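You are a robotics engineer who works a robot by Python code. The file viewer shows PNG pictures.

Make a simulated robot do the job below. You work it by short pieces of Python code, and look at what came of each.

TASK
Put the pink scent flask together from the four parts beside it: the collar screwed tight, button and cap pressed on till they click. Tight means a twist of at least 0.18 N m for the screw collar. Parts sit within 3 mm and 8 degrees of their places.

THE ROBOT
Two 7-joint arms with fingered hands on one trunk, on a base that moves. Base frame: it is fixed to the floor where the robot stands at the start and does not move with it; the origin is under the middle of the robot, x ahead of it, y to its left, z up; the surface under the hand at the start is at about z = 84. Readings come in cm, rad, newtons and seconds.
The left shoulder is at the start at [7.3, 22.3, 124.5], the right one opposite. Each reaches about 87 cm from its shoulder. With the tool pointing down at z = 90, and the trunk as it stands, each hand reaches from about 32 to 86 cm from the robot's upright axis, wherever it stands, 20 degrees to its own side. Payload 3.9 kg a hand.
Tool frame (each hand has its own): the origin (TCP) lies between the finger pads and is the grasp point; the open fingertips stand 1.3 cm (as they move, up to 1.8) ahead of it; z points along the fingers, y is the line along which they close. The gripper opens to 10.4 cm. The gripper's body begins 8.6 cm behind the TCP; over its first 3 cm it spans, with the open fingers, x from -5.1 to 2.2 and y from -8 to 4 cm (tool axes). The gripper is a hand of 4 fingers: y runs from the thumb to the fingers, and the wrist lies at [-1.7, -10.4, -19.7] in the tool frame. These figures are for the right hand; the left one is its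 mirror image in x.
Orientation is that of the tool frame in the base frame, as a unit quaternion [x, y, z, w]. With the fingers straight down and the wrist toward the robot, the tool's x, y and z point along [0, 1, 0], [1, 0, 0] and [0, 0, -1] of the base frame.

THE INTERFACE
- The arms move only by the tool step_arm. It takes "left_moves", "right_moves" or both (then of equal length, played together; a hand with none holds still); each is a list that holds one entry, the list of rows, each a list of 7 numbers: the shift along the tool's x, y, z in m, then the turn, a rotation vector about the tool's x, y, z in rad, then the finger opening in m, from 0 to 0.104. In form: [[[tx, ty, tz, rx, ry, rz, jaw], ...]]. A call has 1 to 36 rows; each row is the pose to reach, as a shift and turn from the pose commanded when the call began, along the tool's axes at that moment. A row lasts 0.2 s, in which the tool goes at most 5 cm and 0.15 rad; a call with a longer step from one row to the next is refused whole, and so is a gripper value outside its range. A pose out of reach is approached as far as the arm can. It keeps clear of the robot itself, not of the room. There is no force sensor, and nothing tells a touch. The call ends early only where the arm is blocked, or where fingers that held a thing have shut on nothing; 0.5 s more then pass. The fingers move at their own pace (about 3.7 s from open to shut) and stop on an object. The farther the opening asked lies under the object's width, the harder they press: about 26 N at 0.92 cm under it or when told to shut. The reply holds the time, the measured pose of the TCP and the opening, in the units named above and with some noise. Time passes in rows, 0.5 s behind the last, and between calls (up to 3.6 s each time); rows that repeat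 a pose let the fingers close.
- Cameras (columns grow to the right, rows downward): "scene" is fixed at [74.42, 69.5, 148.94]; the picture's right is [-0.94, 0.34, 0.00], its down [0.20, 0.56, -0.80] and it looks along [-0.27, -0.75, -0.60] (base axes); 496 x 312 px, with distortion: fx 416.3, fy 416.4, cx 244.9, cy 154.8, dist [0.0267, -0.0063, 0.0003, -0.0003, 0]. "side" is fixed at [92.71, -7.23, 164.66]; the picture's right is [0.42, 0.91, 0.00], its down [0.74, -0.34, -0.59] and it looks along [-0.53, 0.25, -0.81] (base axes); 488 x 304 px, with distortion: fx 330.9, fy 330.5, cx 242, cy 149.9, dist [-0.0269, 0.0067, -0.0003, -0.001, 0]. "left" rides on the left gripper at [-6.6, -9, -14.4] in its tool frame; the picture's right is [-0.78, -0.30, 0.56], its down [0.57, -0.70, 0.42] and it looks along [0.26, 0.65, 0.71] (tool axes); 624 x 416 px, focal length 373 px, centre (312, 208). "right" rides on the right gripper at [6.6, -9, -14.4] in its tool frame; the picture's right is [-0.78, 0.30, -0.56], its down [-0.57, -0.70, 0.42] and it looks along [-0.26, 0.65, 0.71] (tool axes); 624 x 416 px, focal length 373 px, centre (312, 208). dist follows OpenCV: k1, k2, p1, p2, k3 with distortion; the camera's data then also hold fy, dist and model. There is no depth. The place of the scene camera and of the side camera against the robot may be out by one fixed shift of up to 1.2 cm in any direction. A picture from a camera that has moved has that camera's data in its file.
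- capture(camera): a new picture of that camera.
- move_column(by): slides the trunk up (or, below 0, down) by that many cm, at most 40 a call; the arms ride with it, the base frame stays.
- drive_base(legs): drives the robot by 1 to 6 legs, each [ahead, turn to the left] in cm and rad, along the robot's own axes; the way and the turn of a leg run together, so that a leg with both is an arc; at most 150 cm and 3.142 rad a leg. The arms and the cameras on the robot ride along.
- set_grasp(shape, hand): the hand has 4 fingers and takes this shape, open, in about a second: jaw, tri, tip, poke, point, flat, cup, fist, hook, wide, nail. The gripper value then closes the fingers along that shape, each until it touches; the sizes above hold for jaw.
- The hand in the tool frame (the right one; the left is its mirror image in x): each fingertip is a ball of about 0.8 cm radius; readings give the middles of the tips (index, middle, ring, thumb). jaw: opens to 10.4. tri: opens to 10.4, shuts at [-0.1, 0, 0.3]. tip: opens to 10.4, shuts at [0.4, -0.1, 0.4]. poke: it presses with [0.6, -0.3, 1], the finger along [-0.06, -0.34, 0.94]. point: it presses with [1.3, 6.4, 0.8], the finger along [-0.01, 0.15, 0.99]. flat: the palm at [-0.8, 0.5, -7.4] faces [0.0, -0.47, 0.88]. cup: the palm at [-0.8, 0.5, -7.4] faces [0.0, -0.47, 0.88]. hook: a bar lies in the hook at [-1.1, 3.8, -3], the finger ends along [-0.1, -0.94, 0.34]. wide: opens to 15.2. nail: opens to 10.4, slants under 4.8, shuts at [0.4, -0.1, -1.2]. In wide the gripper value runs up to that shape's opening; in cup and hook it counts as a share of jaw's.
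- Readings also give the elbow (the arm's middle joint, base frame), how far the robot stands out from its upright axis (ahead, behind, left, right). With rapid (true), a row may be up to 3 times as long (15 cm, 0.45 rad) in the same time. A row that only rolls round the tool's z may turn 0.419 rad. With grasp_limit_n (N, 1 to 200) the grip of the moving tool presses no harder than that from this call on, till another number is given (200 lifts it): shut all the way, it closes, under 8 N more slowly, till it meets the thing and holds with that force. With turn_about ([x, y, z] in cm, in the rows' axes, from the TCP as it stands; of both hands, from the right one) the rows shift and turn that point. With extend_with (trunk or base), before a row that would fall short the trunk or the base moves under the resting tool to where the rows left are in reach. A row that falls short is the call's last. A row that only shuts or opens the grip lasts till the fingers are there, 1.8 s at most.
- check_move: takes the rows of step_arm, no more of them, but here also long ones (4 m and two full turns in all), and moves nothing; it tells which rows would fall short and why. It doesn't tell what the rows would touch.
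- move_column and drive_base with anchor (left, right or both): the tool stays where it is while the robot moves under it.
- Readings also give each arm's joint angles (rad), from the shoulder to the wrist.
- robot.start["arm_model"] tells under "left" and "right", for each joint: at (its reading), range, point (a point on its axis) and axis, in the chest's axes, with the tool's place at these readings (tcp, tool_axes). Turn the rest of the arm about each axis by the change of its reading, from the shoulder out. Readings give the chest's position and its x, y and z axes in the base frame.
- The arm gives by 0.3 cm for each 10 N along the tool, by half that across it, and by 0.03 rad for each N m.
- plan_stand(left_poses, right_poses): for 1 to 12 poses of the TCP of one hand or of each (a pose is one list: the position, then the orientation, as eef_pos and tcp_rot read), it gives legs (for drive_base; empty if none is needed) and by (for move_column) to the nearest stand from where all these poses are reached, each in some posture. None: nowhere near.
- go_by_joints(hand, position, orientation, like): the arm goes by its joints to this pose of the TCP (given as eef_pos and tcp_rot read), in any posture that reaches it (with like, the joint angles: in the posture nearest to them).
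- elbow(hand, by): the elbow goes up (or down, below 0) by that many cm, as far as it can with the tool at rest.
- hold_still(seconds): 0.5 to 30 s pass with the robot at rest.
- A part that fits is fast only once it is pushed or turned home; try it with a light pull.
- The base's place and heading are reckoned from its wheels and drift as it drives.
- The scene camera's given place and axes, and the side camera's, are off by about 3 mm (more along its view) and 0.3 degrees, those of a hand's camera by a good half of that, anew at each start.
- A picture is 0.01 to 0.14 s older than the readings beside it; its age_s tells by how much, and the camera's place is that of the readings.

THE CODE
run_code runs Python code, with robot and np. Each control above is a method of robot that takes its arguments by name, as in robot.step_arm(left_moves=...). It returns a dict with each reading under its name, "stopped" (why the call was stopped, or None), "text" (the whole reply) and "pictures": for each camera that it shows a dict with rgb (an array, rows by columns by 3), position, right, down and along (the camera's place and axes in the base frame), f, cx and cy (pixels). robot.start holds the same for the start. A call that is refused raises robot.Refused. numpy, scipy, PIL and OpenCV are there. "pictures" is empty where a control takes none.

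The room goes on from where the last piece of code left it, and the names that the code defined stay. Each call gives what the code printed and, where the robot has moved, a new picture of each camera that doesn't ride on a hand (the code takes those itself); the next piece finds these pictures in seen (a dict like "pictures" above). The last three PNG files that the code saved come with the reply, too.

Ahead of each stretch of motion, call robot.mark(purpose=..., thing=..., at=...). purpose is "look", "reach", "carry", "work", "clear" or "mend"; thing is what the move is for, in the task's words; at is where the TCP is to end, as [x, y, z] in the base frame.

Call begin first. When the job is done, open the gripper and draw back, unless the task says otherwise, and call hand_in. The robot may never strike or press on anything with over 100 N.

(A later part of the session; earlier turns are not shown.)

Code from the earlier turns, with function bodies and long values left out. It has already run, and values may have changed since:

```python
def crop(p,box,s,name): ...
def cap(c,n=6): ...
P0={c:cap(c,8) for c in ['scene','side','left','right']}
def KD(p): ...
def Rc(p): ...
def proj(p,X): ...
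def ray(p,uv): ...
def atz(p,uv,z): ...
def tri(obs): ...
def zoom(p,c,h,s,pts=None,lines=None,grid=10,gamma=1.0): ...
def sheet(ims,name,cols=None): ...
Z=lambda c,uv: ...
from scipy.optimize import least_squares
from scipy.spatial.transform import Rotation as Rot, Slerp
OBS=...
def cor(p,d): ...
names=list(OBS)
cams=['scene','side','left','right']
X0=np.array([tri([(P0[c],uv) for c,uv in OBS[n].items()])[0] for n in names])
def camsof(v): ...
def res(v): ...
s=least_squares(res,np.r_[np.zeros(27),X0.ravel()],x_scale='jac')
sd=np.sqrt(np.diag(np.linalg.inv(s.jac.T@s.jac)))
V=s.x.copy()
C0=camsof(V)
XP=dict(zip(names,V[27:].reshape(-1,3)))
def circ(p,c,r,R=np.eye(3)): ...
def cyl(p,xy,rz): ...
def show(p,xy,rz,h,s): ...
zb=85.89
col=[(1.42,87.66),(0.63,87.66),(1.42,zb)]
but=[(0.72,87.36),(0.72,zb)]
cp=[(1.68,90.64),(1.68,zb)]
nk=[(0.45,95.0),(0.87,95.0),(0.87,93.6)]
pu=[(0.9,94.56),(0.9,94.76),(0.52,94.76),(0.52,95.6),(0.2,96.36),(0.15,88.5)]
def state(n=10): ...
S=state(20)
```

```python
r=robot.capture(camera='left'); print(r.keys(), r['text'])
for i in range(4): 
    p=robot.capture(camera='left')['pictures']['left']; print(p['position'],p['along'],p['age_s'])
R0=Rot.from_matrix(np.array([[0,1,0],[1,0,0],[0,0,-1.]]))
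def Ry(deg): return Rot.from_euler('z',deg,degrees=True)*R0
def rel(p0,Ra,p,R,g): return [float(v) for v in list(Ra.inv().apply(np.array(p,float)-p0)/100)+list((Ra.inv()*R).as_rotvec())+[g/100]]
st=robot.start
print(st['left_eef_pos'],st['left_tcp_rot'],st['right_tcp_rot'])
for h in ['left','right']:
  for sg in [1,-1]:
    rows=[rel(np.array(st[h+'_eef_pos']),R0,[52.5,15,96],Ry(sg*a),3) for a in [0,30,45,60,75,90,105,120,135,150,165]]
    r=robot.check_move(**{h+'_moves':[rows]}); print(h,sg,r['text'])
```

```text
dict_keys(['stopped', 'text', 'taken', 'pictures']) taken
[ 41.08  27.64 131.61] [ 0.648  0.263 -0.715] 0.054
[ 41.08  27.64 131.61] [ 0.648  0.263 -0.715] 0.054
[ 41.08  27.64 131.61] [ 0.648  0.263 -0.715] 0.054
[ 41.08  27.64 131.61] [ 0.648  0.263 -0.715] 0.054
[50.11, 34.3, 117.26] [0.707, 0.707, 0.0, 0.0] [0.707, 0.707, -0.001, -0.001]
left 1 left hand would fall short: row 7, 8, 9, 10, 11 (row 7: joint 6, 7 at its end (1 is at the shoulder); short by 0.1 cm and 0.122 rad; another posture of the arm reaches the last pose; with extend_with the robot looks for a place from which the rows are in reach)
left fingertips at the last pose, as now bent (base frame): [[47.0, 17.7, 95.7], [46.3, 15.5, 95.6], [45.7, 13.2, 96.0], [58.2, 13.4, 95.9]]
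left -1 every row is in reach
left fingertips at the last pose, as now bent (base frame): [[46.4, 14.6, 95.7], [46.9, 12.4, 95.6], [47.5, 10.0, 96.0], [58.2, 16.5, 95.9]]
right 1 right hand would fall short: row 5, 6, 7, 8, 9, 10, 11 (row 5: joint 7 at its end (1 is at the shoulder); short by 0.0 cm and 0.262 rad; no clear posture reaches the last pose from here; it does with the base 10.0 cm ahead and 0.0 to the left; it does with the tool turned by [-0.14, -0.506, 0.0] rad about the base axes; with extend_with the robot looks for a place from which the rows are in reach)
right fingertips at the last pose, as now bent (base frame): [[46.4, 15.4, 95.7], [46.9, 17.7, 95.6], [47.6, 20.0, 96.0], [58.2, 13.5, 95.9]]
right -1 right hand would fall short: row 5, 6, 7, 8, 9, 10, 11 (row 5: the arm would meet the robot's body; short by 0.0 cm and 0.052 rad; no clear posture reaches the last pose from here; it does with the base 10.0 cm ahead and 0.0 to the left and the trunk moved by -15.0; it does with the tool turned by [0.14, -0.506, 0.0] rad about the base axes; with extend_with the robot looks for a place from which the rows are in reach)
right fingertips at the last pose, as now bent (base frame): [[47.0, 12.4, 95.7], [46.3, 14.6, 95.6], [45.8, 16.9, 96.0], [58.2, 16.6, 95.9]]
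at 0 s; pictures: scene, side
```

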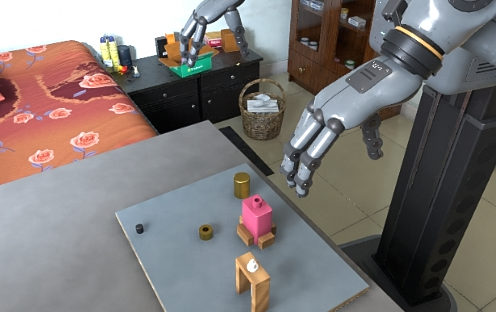

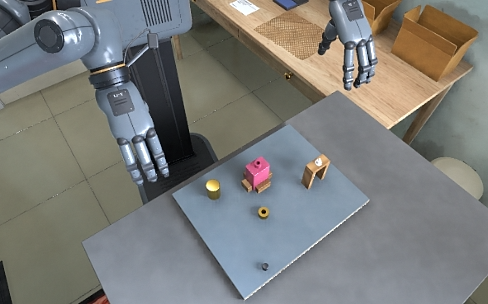

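```python
CMD={'left':[np.array([50.07,34.27,117.28]),R0,10.4],'right':[np.array([52.12,-8.72,113.96]),R0,10.4]}
LOG=[]; LAST={}
def report(r,hs):
    LAST.clear(); LAST.update(r)
    for h in hs:
        Rm=Rot.from_quat(r[h+'_tcp_rot'])
        print(h,'t',r['time_s'],'stopped',r['stopped'],'pos',r[h+'_eef_pos'],'err',np.array(r[h+'_eef_pos'])-CMD[h][0],'roterr',(Rm*CMD[h][1].inv()).as_rotvec(),'gap',r[h+'_finger_gap'],'\n  tips',r[h+'_fingertips'],'\n  q',r[h+'_joint angles'],'elbow',r[h+'_elbow'],'chest',r['chest position'])
def play(paths,quiet=False,**kw):
    a={h+'_moves':[[rel(CMD[h][0],CMD[h][1],*w) for w in path]] for h,path in paths.items()}
    r=robot.step_arm(**a,**kw)
    for h,path in paths.items(): CMD[h]=[np.array(path[-1][0],float),path[-1][1],path[-1][2]]
    LOG.append((r,{h:list(CMD[h]) for h in CMD}))
    if not quiet or r['stopped']: report(r,paths)
    if r['stopped']: print(r['text'])
    return r
def ease(t): return t*t*(3-2*t)
def line(a,b,n,ez=True,gfast=False):
    out=[];dv=(b[1]*a[1].inv()).as_rotvec()
    for i in range(1,n+1):
        t=ease(i/n) if ez else i/n
        out.append([np.array(a[0])*(1-t)+np.array(b[0])*t,Rot.from_rotvec(dv*t)*a[1],b[2] if gfast else a[2]+(b[2]-a[2])*i/n])
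    return out
robot.mark(purpose='reach',thing='pump with its dip tube',at=[58.7,29.3,95.8])
r=robot.set_grasp(shape='tip',hand='left'); report(r,['left','right'])
r=play({'left':line(CMD['left'],[[58.75,29.35,100.0],R0,2.6],15)})
print(r['text']); print(r['pictures'].keys())
P1={c:cap(c,4) for c in cams}
zoom(P1['left'],(312,208),(312,208),2,grid=50).save('a.png')
sheet([zoom(P1['scene'],(253,240),60,6),zoom(P1['side'],(316,150),45,8)],'b.png')
```

```text
left t 0.9 stopped None pos [50.1, 34.3, 117.27] err [ 0.03  0.03 -0.01] roterr [0. 0. 0.] gap 9.83 
  tips [[-1.16, 5.78, 0.28], [1.08, -0.32, -4.13], [3.02, -0.79, -4.98], [0.0, -6.03, 0.08]] 
  q [0.133, 1.414, 0.257, 2.279, 1.274, -1.473, 0.698] elbow [11.52, 50.81, 121.23] chest [0.03, -0.04, 124.51]
right t 0.9 stopped None pos [52.13, -8.73, 113.95] err [ 0.01 -0.01 -0.01] roterr [0.    0.003 0.   ] gap 10.37 
  tips [[1.2, 5.85, 0.36], [-1.09, 6.0, 0.46], [-3.53, 5.85, -0.06], [-0.13, -6.04, 0.08]] 
  q [1.108, 1.007, -0.644, 1.993, -2.119, 1.674, -2.138] elbow [30.55, -40.9, 122.95] chest [0.03, -0.04, 124.51]
left t 4.4 stopped None pos [58.72, 29.46, 99.91] err [-0.03  0.11 -0.09] roterr [0. 0. 0.] gap 2.82 
  tips [[-0.86, 1.89, 0.35], [1.21, -0.26, -4.62], [2.97, -0.77, -5.43], [0.02, -2.3, 0.23]] 
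  q [0.386, 1.162, -0.459, 2.051, 0.773, -1.208, 0.798] elbow [17.53, 47.6, 114.09] chest [0.04, -0.04, 124.51]
time_s: 4.4
left_eef_pos: [58.72, 29.46, 99.91]
left_tcp_rot: [0.707, 0.707, 0.0, 0.0]
left_finger_gap: 2.82
left_shape: tip
left_fingertips: [[-0.86, 1.89, 0.35], [1.21, -0.26, -4.62], [2.97, -0.77, -5.43], [0.02, -2.3, 0.23]]
left_joint angles: [0.386, 1.162, -0.459, 2.051, 0.773, -1.208, 0.798]
left_elbow: [17.53, 47.6, 114.09]
right_eef_pos: [52.16, -8.72, 113.93]
right_tcp_rot: [0.707, 0.707, -0.001, -0.001]
right_finger_gap: 10.37
right_shape: jaw
right_fingertips: [[1.2, 5.85, 0.36], [-1.09, 6.0, 0.46], [-3.53, 5.85, -0.06], [-0.13, -6.04, 0.08]]
right_joint angles: [1.108, 1.005, -0.644, 1.991, -2.119, 1.672, -2.138]
right_elbow: [30.55, -40.9, 122.95]
left joints allow a turn about the tool's z of: [3.665, -2.094]
trunk travel left (down, up): [-69.8, 24.2]
robot x, y, heading: [-0.18, -0.02, -0.001]
stands out: [63.4, 23.5, 55.4, 48.6]
chest position: [0.04, -0.04, 124.51]
chest axes: [[1.0, 0.0, -0.0002], [0.0, 1.0, -0.0001], [0.0002, 0.0001, 1.0]]
dict_keys([])
at 4 s; pictures: scene, side, a.png, b.png
```

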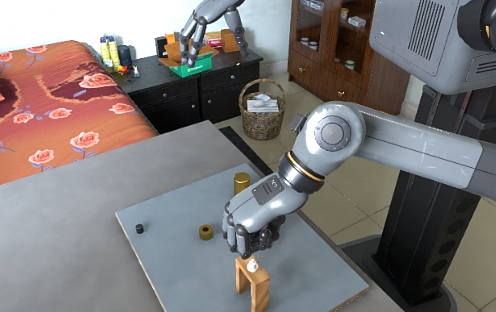

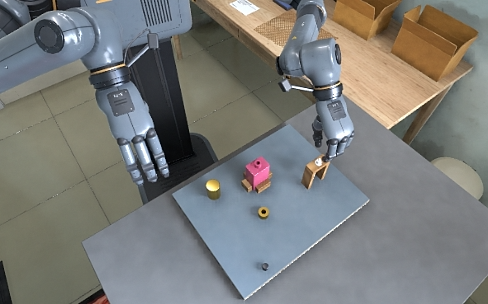

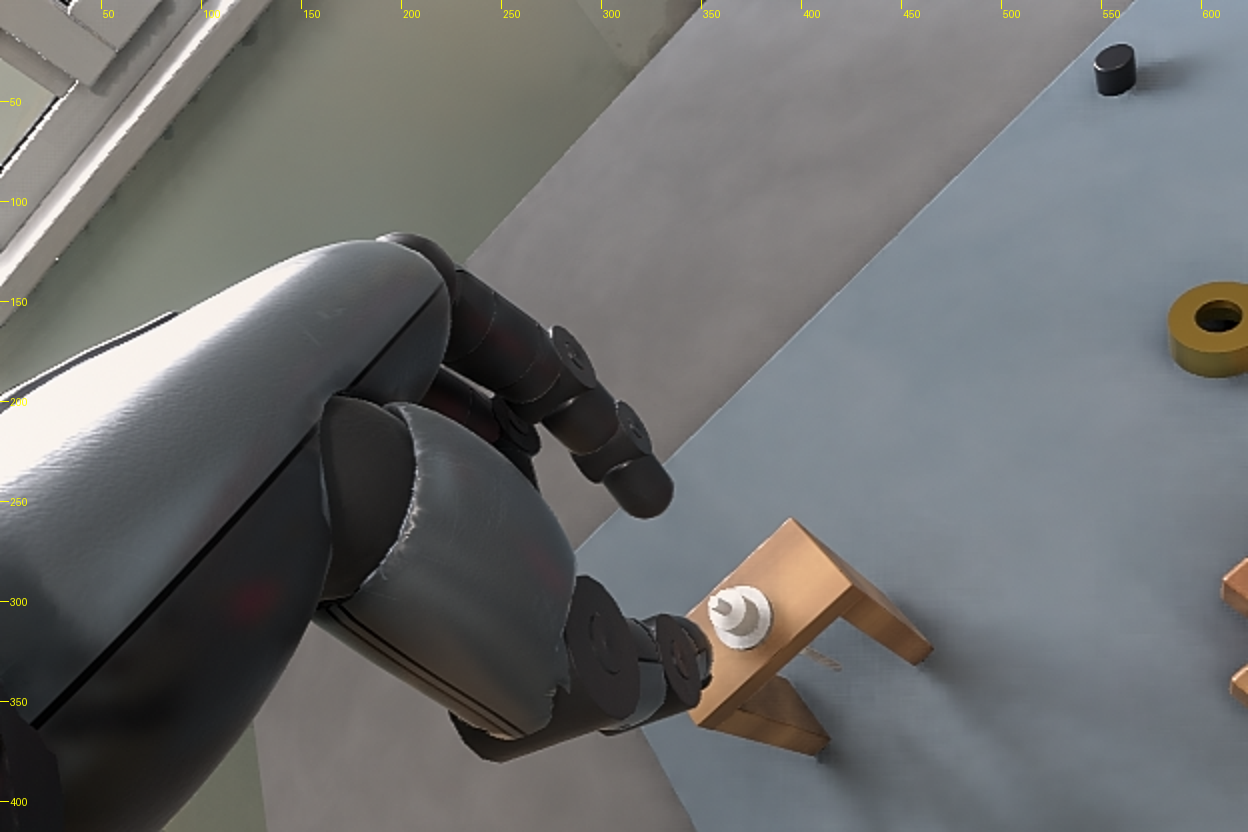

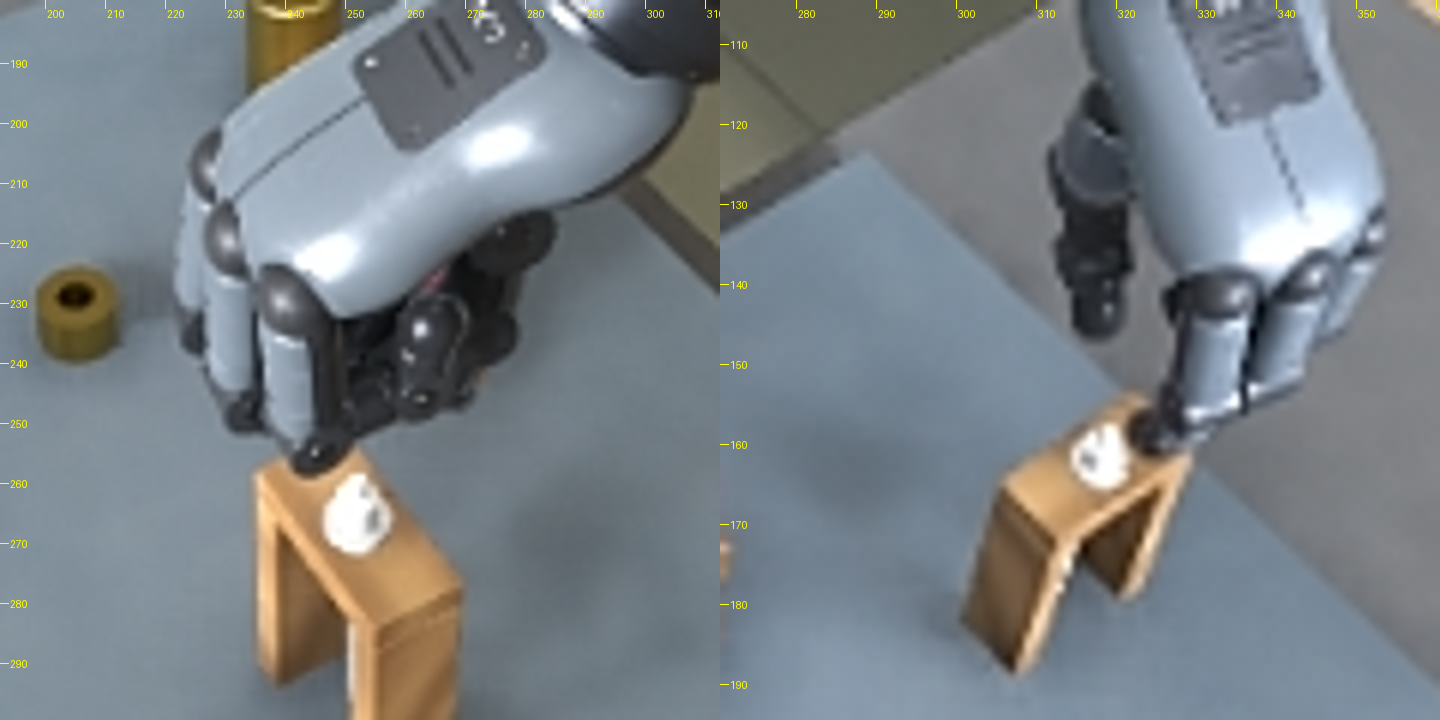

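```python
R1=dict(r)
def fix(c,p,v=None):
    v=V if v is None else v; i=cams.index(c); q=cor(p,v[6*i:6*i+6])
    if i<2: q['position']=q['position']+v[24:27]
    return q
def tipsW(r,h): return np.array(r[h+'_eef_pos'])+Rot.from_quat(r[h+'_tcp_rot']).apply(r[h+'_fingertips'])
def ball(p,X,r=0.8):
    d=X-p['position'];d/=np.linalg.norm(d);a=np.cross(d,[0,0,1.]);a/=np.linalg.norm(a);b=np.cross(d,a)
    return circ(p,X,r,np.c_[a,b,d])
C1={c:fix(c,P1[c]) for c in cams}
T=tipsW(R1,'left'); TR=tipsW(R1,'right')
pl=C1['left']
sp=[proj(pl,XP[n])[0] for n in names]
sheet([zoom(pl,(400,318),72,7,pts=sp),zoom(pl,(370,308),24,21,lines=cyl(pl,XP['stem'],pu),grid=5)],'a.png')
sheet([zoom(pl,(320,243),24,10,lines=[ball(pl,T[0])]),zoom(pl,(557,33),24,10,lines=cyl(pl,XP['button'],but)),zoom(pl,(605,163),30,8,lines=cyl(pl,XP['collar'],col)),
zoom(C1['side'],(322,150),20,12,lines=[ball(C1['side'],T[0]),ball(C1['side'],T[3])]),zoom(C1['scene'],(252,250),20,12,lines=[ball(C1['scene'],T[0]),ball(C1['scene'],T[3])]),zoom(C1['right'],(340,200),40,6,lines=[ball(C1['right'],x) for x in TR]),
zoom(C1['side'],(148,165),30,8,lines=[ball(C1['side'],x) for x in TR]),zoom(C1['scene'],(215,50),40,6,lines=[ball(C1['scene'],x) for x in TR])],'b.png',4)
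print([proj(pl,XP[n])[0] for n in ['s_pm','s_mm','s_mp','collar','button']],proj(pl,T[0]))
```

```text
[array([393.574, 254.351]), array([424.1 , 288.42]), array([346.68, 359.19]), array([607.897, 155.048]), array([556.171,  25.721])] [[318.711 246.608]]
at 4 s; pictures: b.png
```

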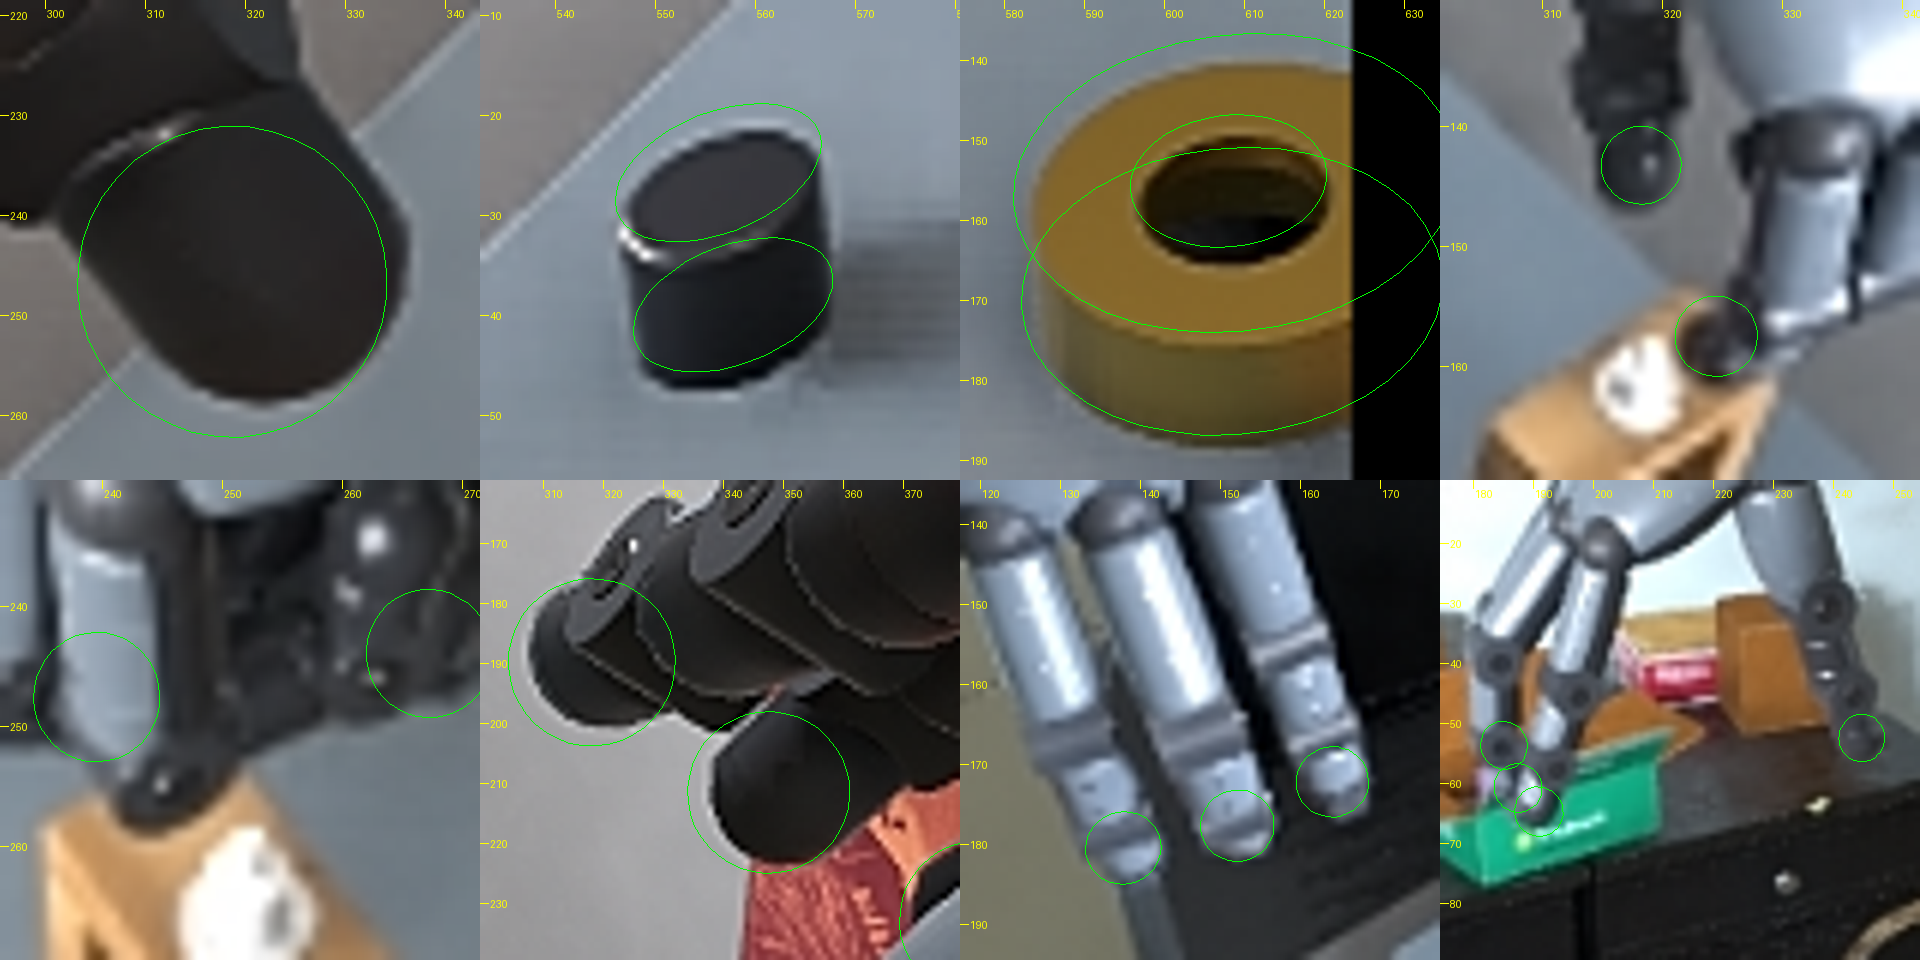

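View /workdir/runs/start0/a.png

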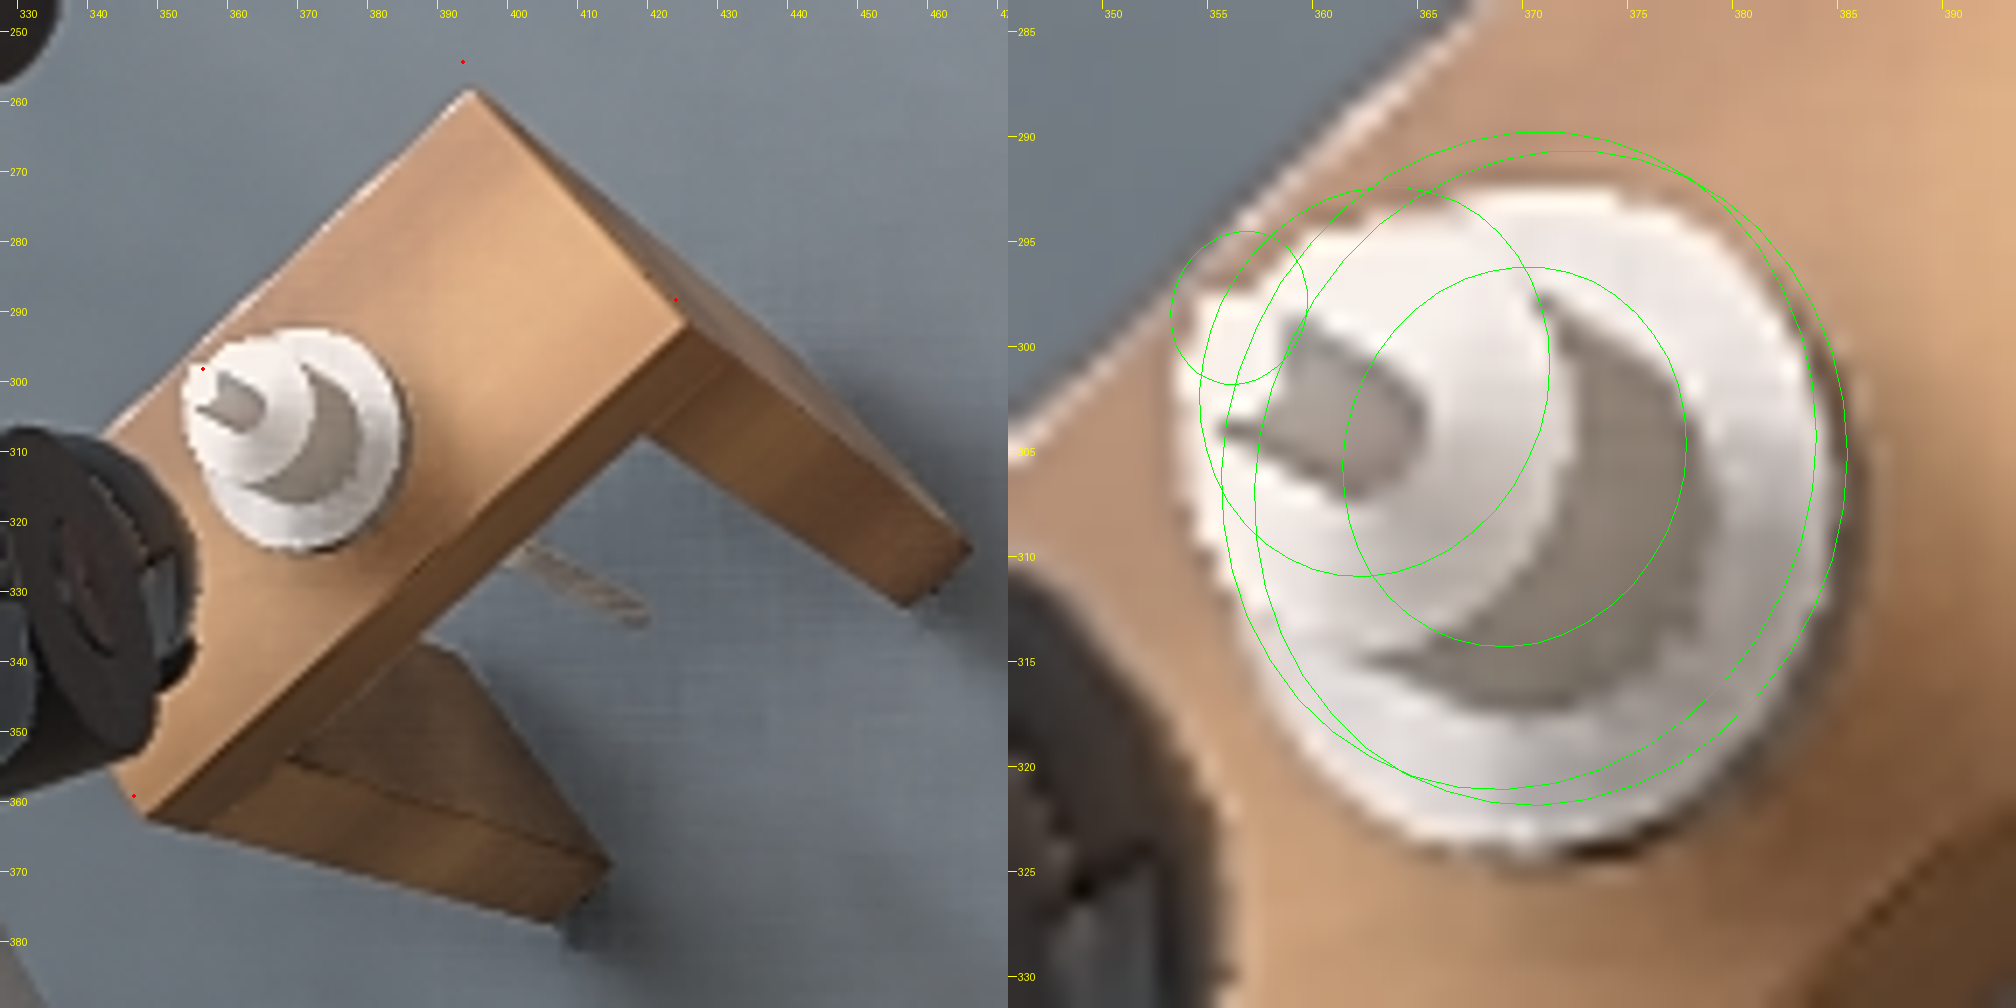

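```python
VIEWS={c:(c,P0[c]) for c in cams}
VIEWS['L1']=('left',P1['left'])
for n,uv in {'s_pm':(394.8,257.9),'s_mm':(425.8,291.3),'s_mp':(348.1,362.2),'collar':(608.9,157.5),'button':(556.9,28.0)}.items(): OBS[n]['L1']=uv
del OBS['stem']
OBS['flange']={'left':(450.3,248.9),'L1':(370.0,308.2),'scene':(251.9,266.2),'side':(318.0,162.0)}
OBS['b_f1']={'left':(500.3,266.0),'L1':(466.4,323.7)}
OBS['b_f2']={'left':(467.6,295.0),'L1':(414.7,369.2)}
OBS['b_f3']={'left':(494,271.5),'L1':(457,332.2)}
KNOWN=[('L1',T[0],(321.8,244.0),2.0,True),('side',T[3],(317.7,143.6),0.6,False),('side',T[0],(324.7,157.8),0.6,False),
       ('right',TR[0],(319.8,188.2),2.0,True),('right',TR[1],(350.0,211.3),2.0,True),('scene',TR[3],(244.6,52.4),0.7,False),('side',TR[0],(164.6,173.0),0.8,False),('side',TR[2],(138.2,180.6),0.8,False)]
def BA(verbose=True):
    global V,XP,CV
    names=list(OBS); hv=[k for k in VIEWS if VIEWS[k][0] in('left','right')]
    X0=np.array([tri([(fix(*VIEWS[c]),uv) for c,uv in OBS[n].items()])[0] for n in names])
    nv=27+6*len(hv)
    def cs(v):
        C={k:fix(c,p,v) for k,(c,p) in VIEWS.items()}; Cm=dict(C)
        for j,k in enumerate(hv): C[k]=cor(C[k],v[27+6*j:33+6*j])
        return C,Cm
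    ib=[k for k,n in enumerate(names) if n.startswith('b_')]; isx=[k for k,n in enumerate(names) if n.startswith('s_')]
    def res(v):
        C,Cm=cs(v); X=v[nv:].reshape(-1,3); r=[]
        for k,n in enumerate(names):
            for c,uv in OBS[n].items(): r+=list((proj(C[c],X[k])[0]-uv)/0.3)
        for c,x,uv,sg,own in KNOWN: r+=list((proj((Cm if own else C)[c],x)[0]-uv)/sg)
        for i in range(4):
            s=1 if i<2 else .55
            r+=list(v[6*i:6*i+3]/(np.array([.2,.2,.35])*s))+list(v[6*i+3:6*i+6]/(0.0035*s))
        r+=list(v[24:27]/0.5)
        r+=list((v[27:nv].reshape(-1,6)/np.array([.05]*3+[.001]*3)).ravel())
        r+=list((X[ib,2]-X[ib,2].mean())/0.02)+list((X[isx,2]-X[isx,2].mean())/0.02)
        return np.array(r)
    s=least_squares(res,np.r_[V[:27],np.zeros(nv-27),X0.ravel()],x_scale='jac')
    sd=np.sqrt(np.diag(np.linalg.inv(s.jac.T@s.jac)))
    V=s.x[:27].copy(); XP=dict(zip(names,s.x[nv:].reshape(-1,3))); CV,Cm=cs(s.x)
    if verbose:
        print('cost',s.cost,len(s.fun)-len(s.x)); print(V[:24].reshape(4,6)*[1,1,1,1000,1000,1000],V[24:27]); print(s.x[27:nv].reshape(-1,6)*[1,1,1,1000,1000,1000])
        for n,e in zip(names,sd[nv:].reshape(-1,3)): print(n,XP[n],e,{c:np.round(proj(CV[c],XP[n])[0]-uv,1).tolist() for c,uv in OBS[n].items()})
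        print([np.round(proj((Cm if own else CV)[c],x)[0]-uv,1) for c,x,uv,sg,own in KNOWN])
BA()
pl=CV['L1']; F=XP['flange']
def onaxis(p,uv,xy):
    d=ray(p,uv); t=np.dot(np.array(xy[:2])-p['position'][:2],d[:2])/np.dot(d[:2],d[:2]); return p['position']+t*d
print('stem top',onaxis(pl,(356.3,301),F),'boss top',onaxis(pl,(363.2,304.2),F),'tube end',onaxis(pl,(418,332.5),F),onaxis(CV['left'],(470.3,273),F))
pu=[(0.9,F[2]-.2),(0.9,F[2]),(0.55,F[2]),(0.55,F[2]+.8),(0.2,F[2]+1.6),(0.2,F[2]+.8)]
zoom(pl,(370,308),24,21,lines=cyl(pl,F,pu),grid=5).save('a.png')
```

```text
cost 20.70612387143332 81
[[ 0.082  0.002  0.011  2.714  0.439 -0.253]
 [-0.085  0.084 -0.207  3.364 -0.248 -0.225]
 [-0.152 -0.042 -0.183 -0.22  -1.378 -0.18 ]
 [-0.162  0.081  0.083  0.555  1.985  1.525]] [-0.097 -0.598  0.01 ]
[[ 0.007  0.049 -0.015  0.27  -0.48   0.222]
 [-0.013  0.015  0.004  0.136  0.349  0.405]
 [-0.021 -0.074  0.003 -0.454 -0.029 -0.254]]
b_pm [78.461 -0.882 85.721] [0.092 0.072 0.122] {'scene': [-0.1, 0.2], 'side': [0.1, -0.1], 'left': [0.3, -0.1], 'right': [-0.1, -0.3]}
b_mm [46.39  -7.501 85.728] [0.079 0.077 0.123] {'scene': [-0.2, 0.1], 'side': [0.0, 0.1], 'right': [-0.0, 0.1]}
b_mp [37.93  33.558 85.725] [0.114 0.098 0.123] {'scene': [-0.0, 0.0], 'side': [-0.0, -0.0]}
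b_pp [69.966 40.034 85.728] [0.093 0.1   0.123] {'side': [0.2, 0.1], 'left': [0.2, 0.1]}
s_pm [60.563 26.449 94.47 ] [0.065 0.065 0.097] {'scene': [0.3, -0.0], 'side': [-0.1, 0.2], 'left': [-0.1, 0.3], 'L1': [0.0, -0.2]}
s_mm [57.827 25.87  94.468] [0.063 0.064 0.097] {'scene': [-0.1, 0.2], 'side': [-0.0, -0.3], 'left': [0.2, -0.2], 'L1': [-0.1, 0.1]}
s_mp [56.617 31.709 94.476] [0.065 0.073 0.097] {'scene': [-0.1, 0.1], 'side': [0.1, 0.1], 'left': [0.1, 0.1], 'L1': [0.0, -0.0]}
s_pp [59.366 32.285 94.467] [0.069 0.075 0.098] {'scene': [-0.1, -0.2], 'side': [-0.2, 0.1], 'left': [-0.2, 0.1]}
collar [62.036 12.125 87.53 ] [0.067 0.061 0.112] {'scene': [0.1, -0.1], 'side': [-0.0, 0.0], 'left': [-0.1, -0.1], 'right': [0.0, 0.0], 'L1': [0.0, 0.1]}
button [74.301  6.416 87.2  ] [0.082 0.065 0.117] {'scene': [-0.1, -0.2], 'side': [-0.0, -0.0], 'left': [-0.2, 0.0], 'right': [-0.1, 0.2], 'L1': [-0.0, -0.0]}
cap [51.043  2.894 90.519] [0.068 0.062 0.121] {'scene': [0.3, 0.1], 'side': [0.0, -0.1], 'right': [0.1, -0.0]}
neck [52.352 15.059 94.897] [0.082 0.083 0.125] {'scene': [0.0, -0.0], 'side': [0.0, 0.0]}
flange [58.587 29.112 94.694] [0.065 0.069 0.102] {'left': [0.0, 0.4], 'L1': [-0.0, -0.2], 'scene': [0.1, -0.0], 'side': [-0.1, -0.0]}
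b_f1 [57.836 25.901 85.724] [0.069 0.069 0.123] {'left': [-0.2, -0.2], 'L1': [0.1, 0.1]}
b_f2 [56.828 30.833 85.724] [0.071 0.078 0.123] {'left': [-0.0, -0.1], 'L1': [0.0, 0.0]}
b_f3 [57.647 26.803 85.723] [0.069 0.071 0.123] {'left': [0.1, -0.2], 'L1': [-0.1, 0.1]}
[array([-1.5,  1.3]), array([ 0.5, -0. ]), array([-0.3,  0. ]), array([-0.6,  0.8]), array([-1.4, -0.7]), array([-0.3, -0.2]), array([-0.5, -0.4]), array([-0.2,  0.2])]
stem top [58.582 29.12  96.369] boss top [58.593 29.103 95.562] tube end [58.61  29.079 86.842] [58.588 29.099 86.531]
at 4 s; pictures: a.png
```

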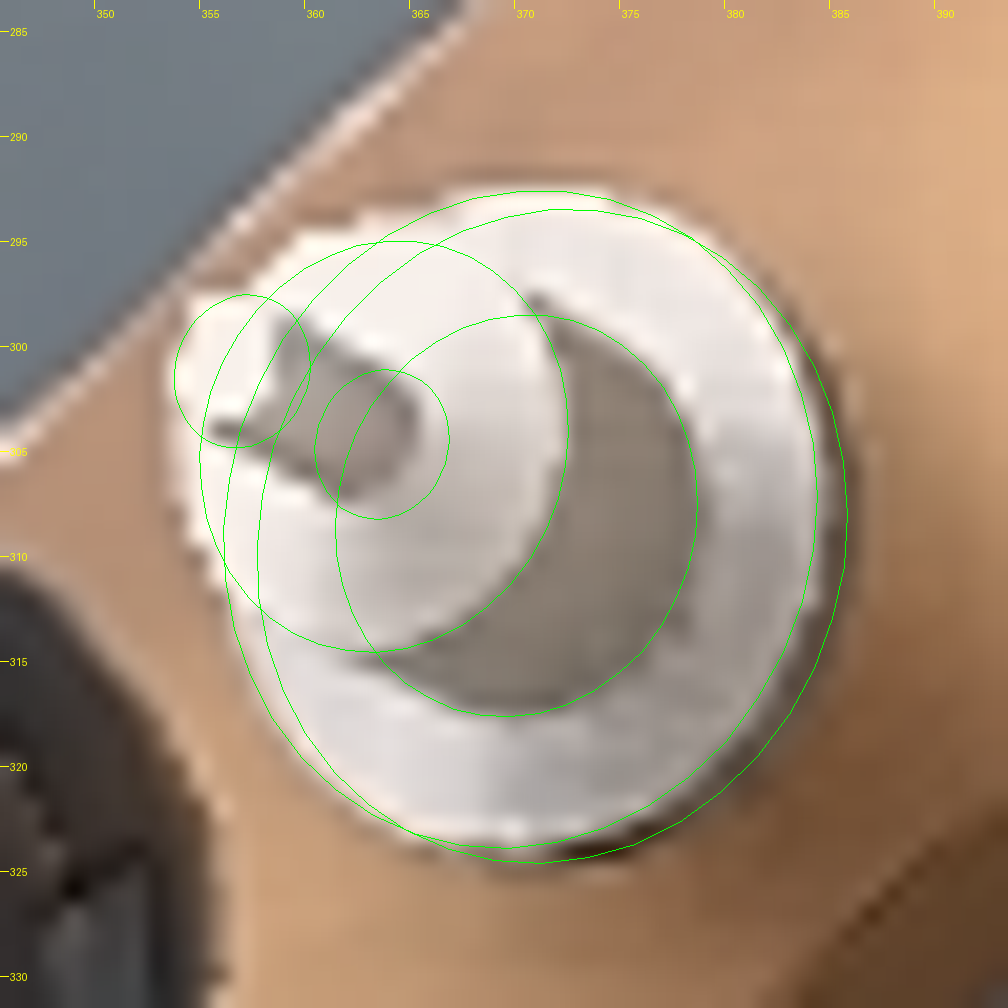

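```python
robot.mark(purpose='reach',thing='pump with its dip tube',at=[58.73,29.45,95.8])
r=play({'left':line(CMD['left'],[[58.73,29.45,95.82],R0,2.1],7)})
def look(h='left',others=('scene','side')):
    Pn={c:cap(c,3) for c in (h,)+tuple(others)}; return Pn,{c:fix(c,Pn[c]) for c in Pn}
P2,C2=look(); R2=dict(r); T2=tipsW(r,'left'); print(T2)
pu=[(0.9,94.47),(0.9,94.68),(0.57,94.68),(0.57,95.57),(0.19,96.38)]
pl=C2['left']
sheet([zoom(pl,(325,290),60,8,lines=cyl(pl,F,pu)+[ball(pl,T2[0],.75),ball(pl,T2[3],.85)]),zoom(C2['side'],(318,160),24,20,lines=[ball(C2['side'],T2[0],.75),ball(C2['side'],T2[3],.85)])],'a.png')
```

```text
left t 6.1 stopped None pos [58.68, 29.42, 95.93] err [-0.05 -0.03  0.11] roterr [0.001 0.001 0.   ] gap 2.2 
  tips [[-0.86, 1.74, 0.38], [1.1, -0.38, -4.63], [2.97, -0.77, -5.43], [0.0, -2.0, 0.3]] 
  q [0.337, 1.119, -0.506, 2.009, 0.688, -1.134, 0.801] elbow [17.09, 47.12, 112.65] chest [0.03, -0.03, 124.51]
[[ 60.419  28.561  95.546]
 [ 58.307  30.513 100.562]
 [ 57.918  32.382 101.365]
 [ 56.68   29.42   95.633]]
at 6 s; pictures: scene, side, a.png
```

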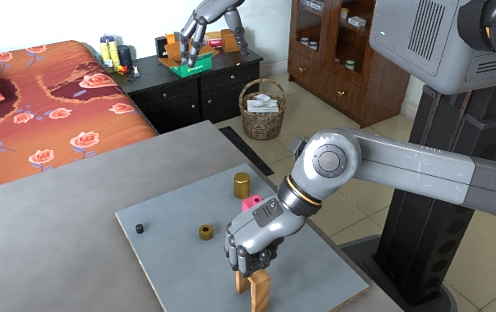

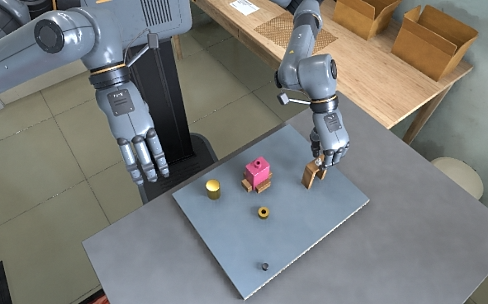

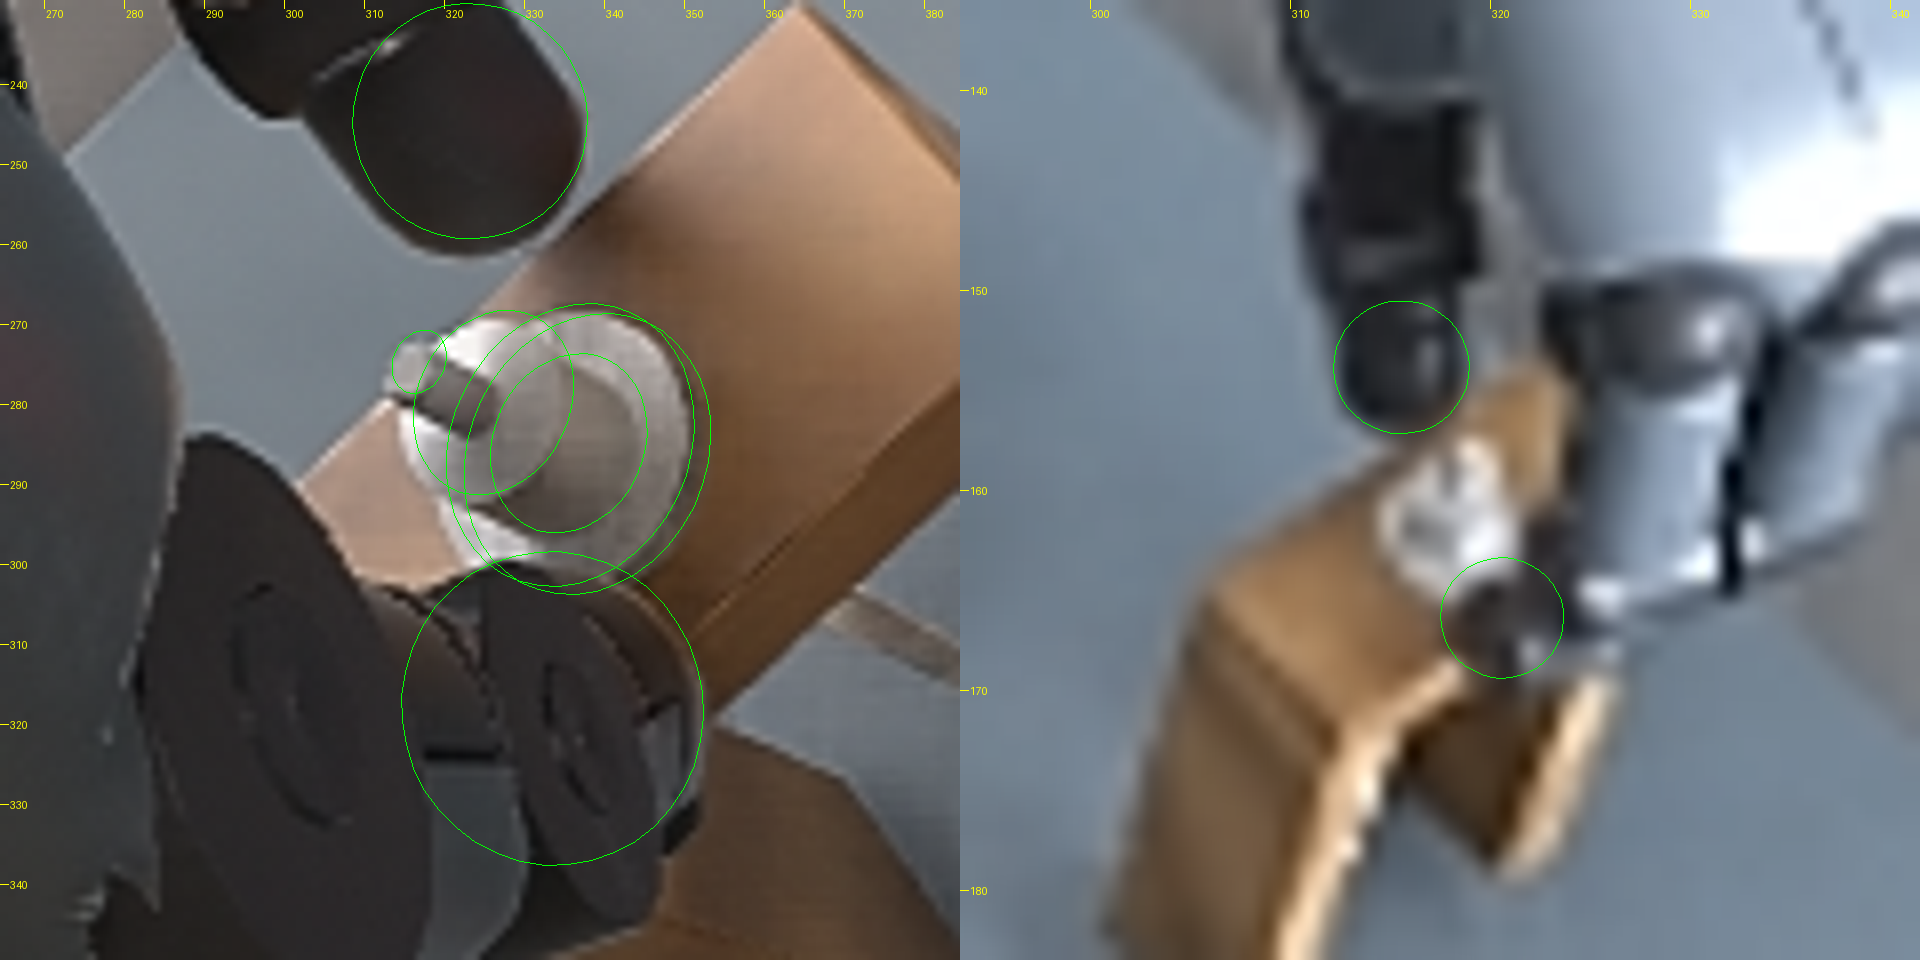

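```python
for rr,pp in [(st,P0),(R1,P1),(R2,P2)]:
    Rm=Rot.from_quat(rr['left_tcp_rot']); p=pp['left']
    print(Rm.inv().apply(p['position']-rr['left_eef_pos']),Rm.inv().apply(Rc(p)).ravel())
MOUNT={}
for h,L in [('left',[(st,P0),(R1,P1),(R2,P2)]),('right',[(st,P0),(R1,P1)])]:
    MOUNT[h]=(np.mean([Rot.from_quat(rr[h+'_tcp_rot']).inv().apply(pp[h]['position']-rr[h+'_eef_pos']) for rr,pp in L],0),np.mean([Rot.from_quat(rr[h+'_tcp_rot']).inv().apply(Rc(pp[h])) for rr,pp in L],0))
def camat(h,p,pos,Rm):
    q=dict(p); q['position']=np.array(pos)+Rm.apply(MOUNT[h][0]); q['right'],q['down'],q['along']=Rm.apply(MOUNT[h][1]); return fix(h,q)
def toolcam(h,p): return camat(h,p,[0,0,0],Rot.identity())
pc=camat('left',P2['left'],*CMD['left'][:2])
print(proj(pc,[F[0],F[1],96.38]),proj(pc,F),proj(pc,XP['s_pm']),proj(pc,XP['s_mm']))
sheet([zoom(pc,(355,275),60,8,lines=cyl(pc,F,pu),pts=[proj(pc,XP[n])[0] for n in XP])],'a.png')
tc=toolcam('left',P2['left'])
for z in [95.7,95.8,95.9]: print(z,atz(tc,(315.8,276.0),z-96.38))
print('index',atz(tc,(322.3,246.8),0.38))
```

```text
[ -6.66  -9.03 -14.35] [-0.776 -0.299  0.556  0.573 -0.701  0.425  0.262  0.648  0.715]
[ -6.77  -9.09 -14.3 ] [-0.776 -0.297  0.556  0.572 -0.702  0.424  0.265  0.648  0.715]
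[ -6.55   -9.1   -14.156] [-0.777 -0.295  0.555  0.571 -0.702  0.426  0.264  0.648  0.714]
[[316.006 276.941]] [[334.477 286.824]] [[364.505 229.611]] [[397.361 265.962]]
95.7 [-0.399 -0.171 -0.68 ]
95.8 [-0.354 -0.106 -0.58 ]
95.9 [-0.309 -0.042 -0.48 ]
index [-0.839  1.763  0.38 ]
at 6 s; pictures: a.png
```

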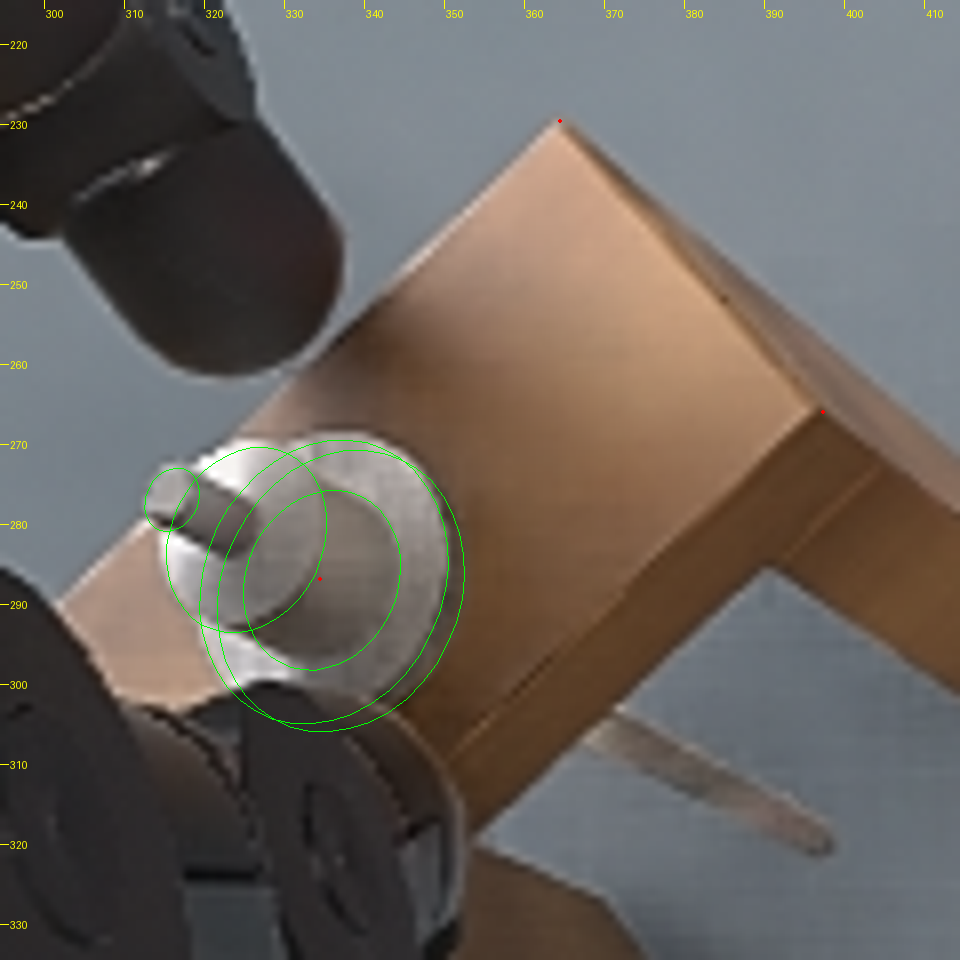

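```python
w=[np.array([58.73,29.49,95.75]),R0,0.0]
r=play({'left':[w]*5},grasp_limit_n=7)
P3,C3=look(); R3=dict(r); T3=tipsW(r,'left'); print(T3)
pc=camat('left',P3['left'],*CMD['left'][:2])
sheet([zoom(pc,(345,285),60,8,lines=cyl(pc,F,pu+[(0.15,86.7)])),zoom(C3['side'],(318,160),24,20)],'a.png')
```

```text
left t 8.2 stopped None pos [58.71, 29.42, 95.89] err [-0.02 -0.07  0.14] roterr [0. 0. 0.] gap 1.07 
  tips [[-0.72, 0.81, 0.31], [1.1, -0.26, -5.54], [3.06, -0.53, -6.3], [0.08, -1.28, 0.16]] 
  q [0.337, 1.119, -0.508, 2.007, 0.688, -1.134, 0.801] elbow [17.08, 47.17, 112.65] chest [0.04, -0.04, 124.51]
[[ 59.52  28.7   95.58]
 [ 58.45  30.52 101.43]
 [ 58.18  32.48 102.19]
 [ 57.43  29.5   95.73]]
at 8 s; pictures: scene, side, a.png
```

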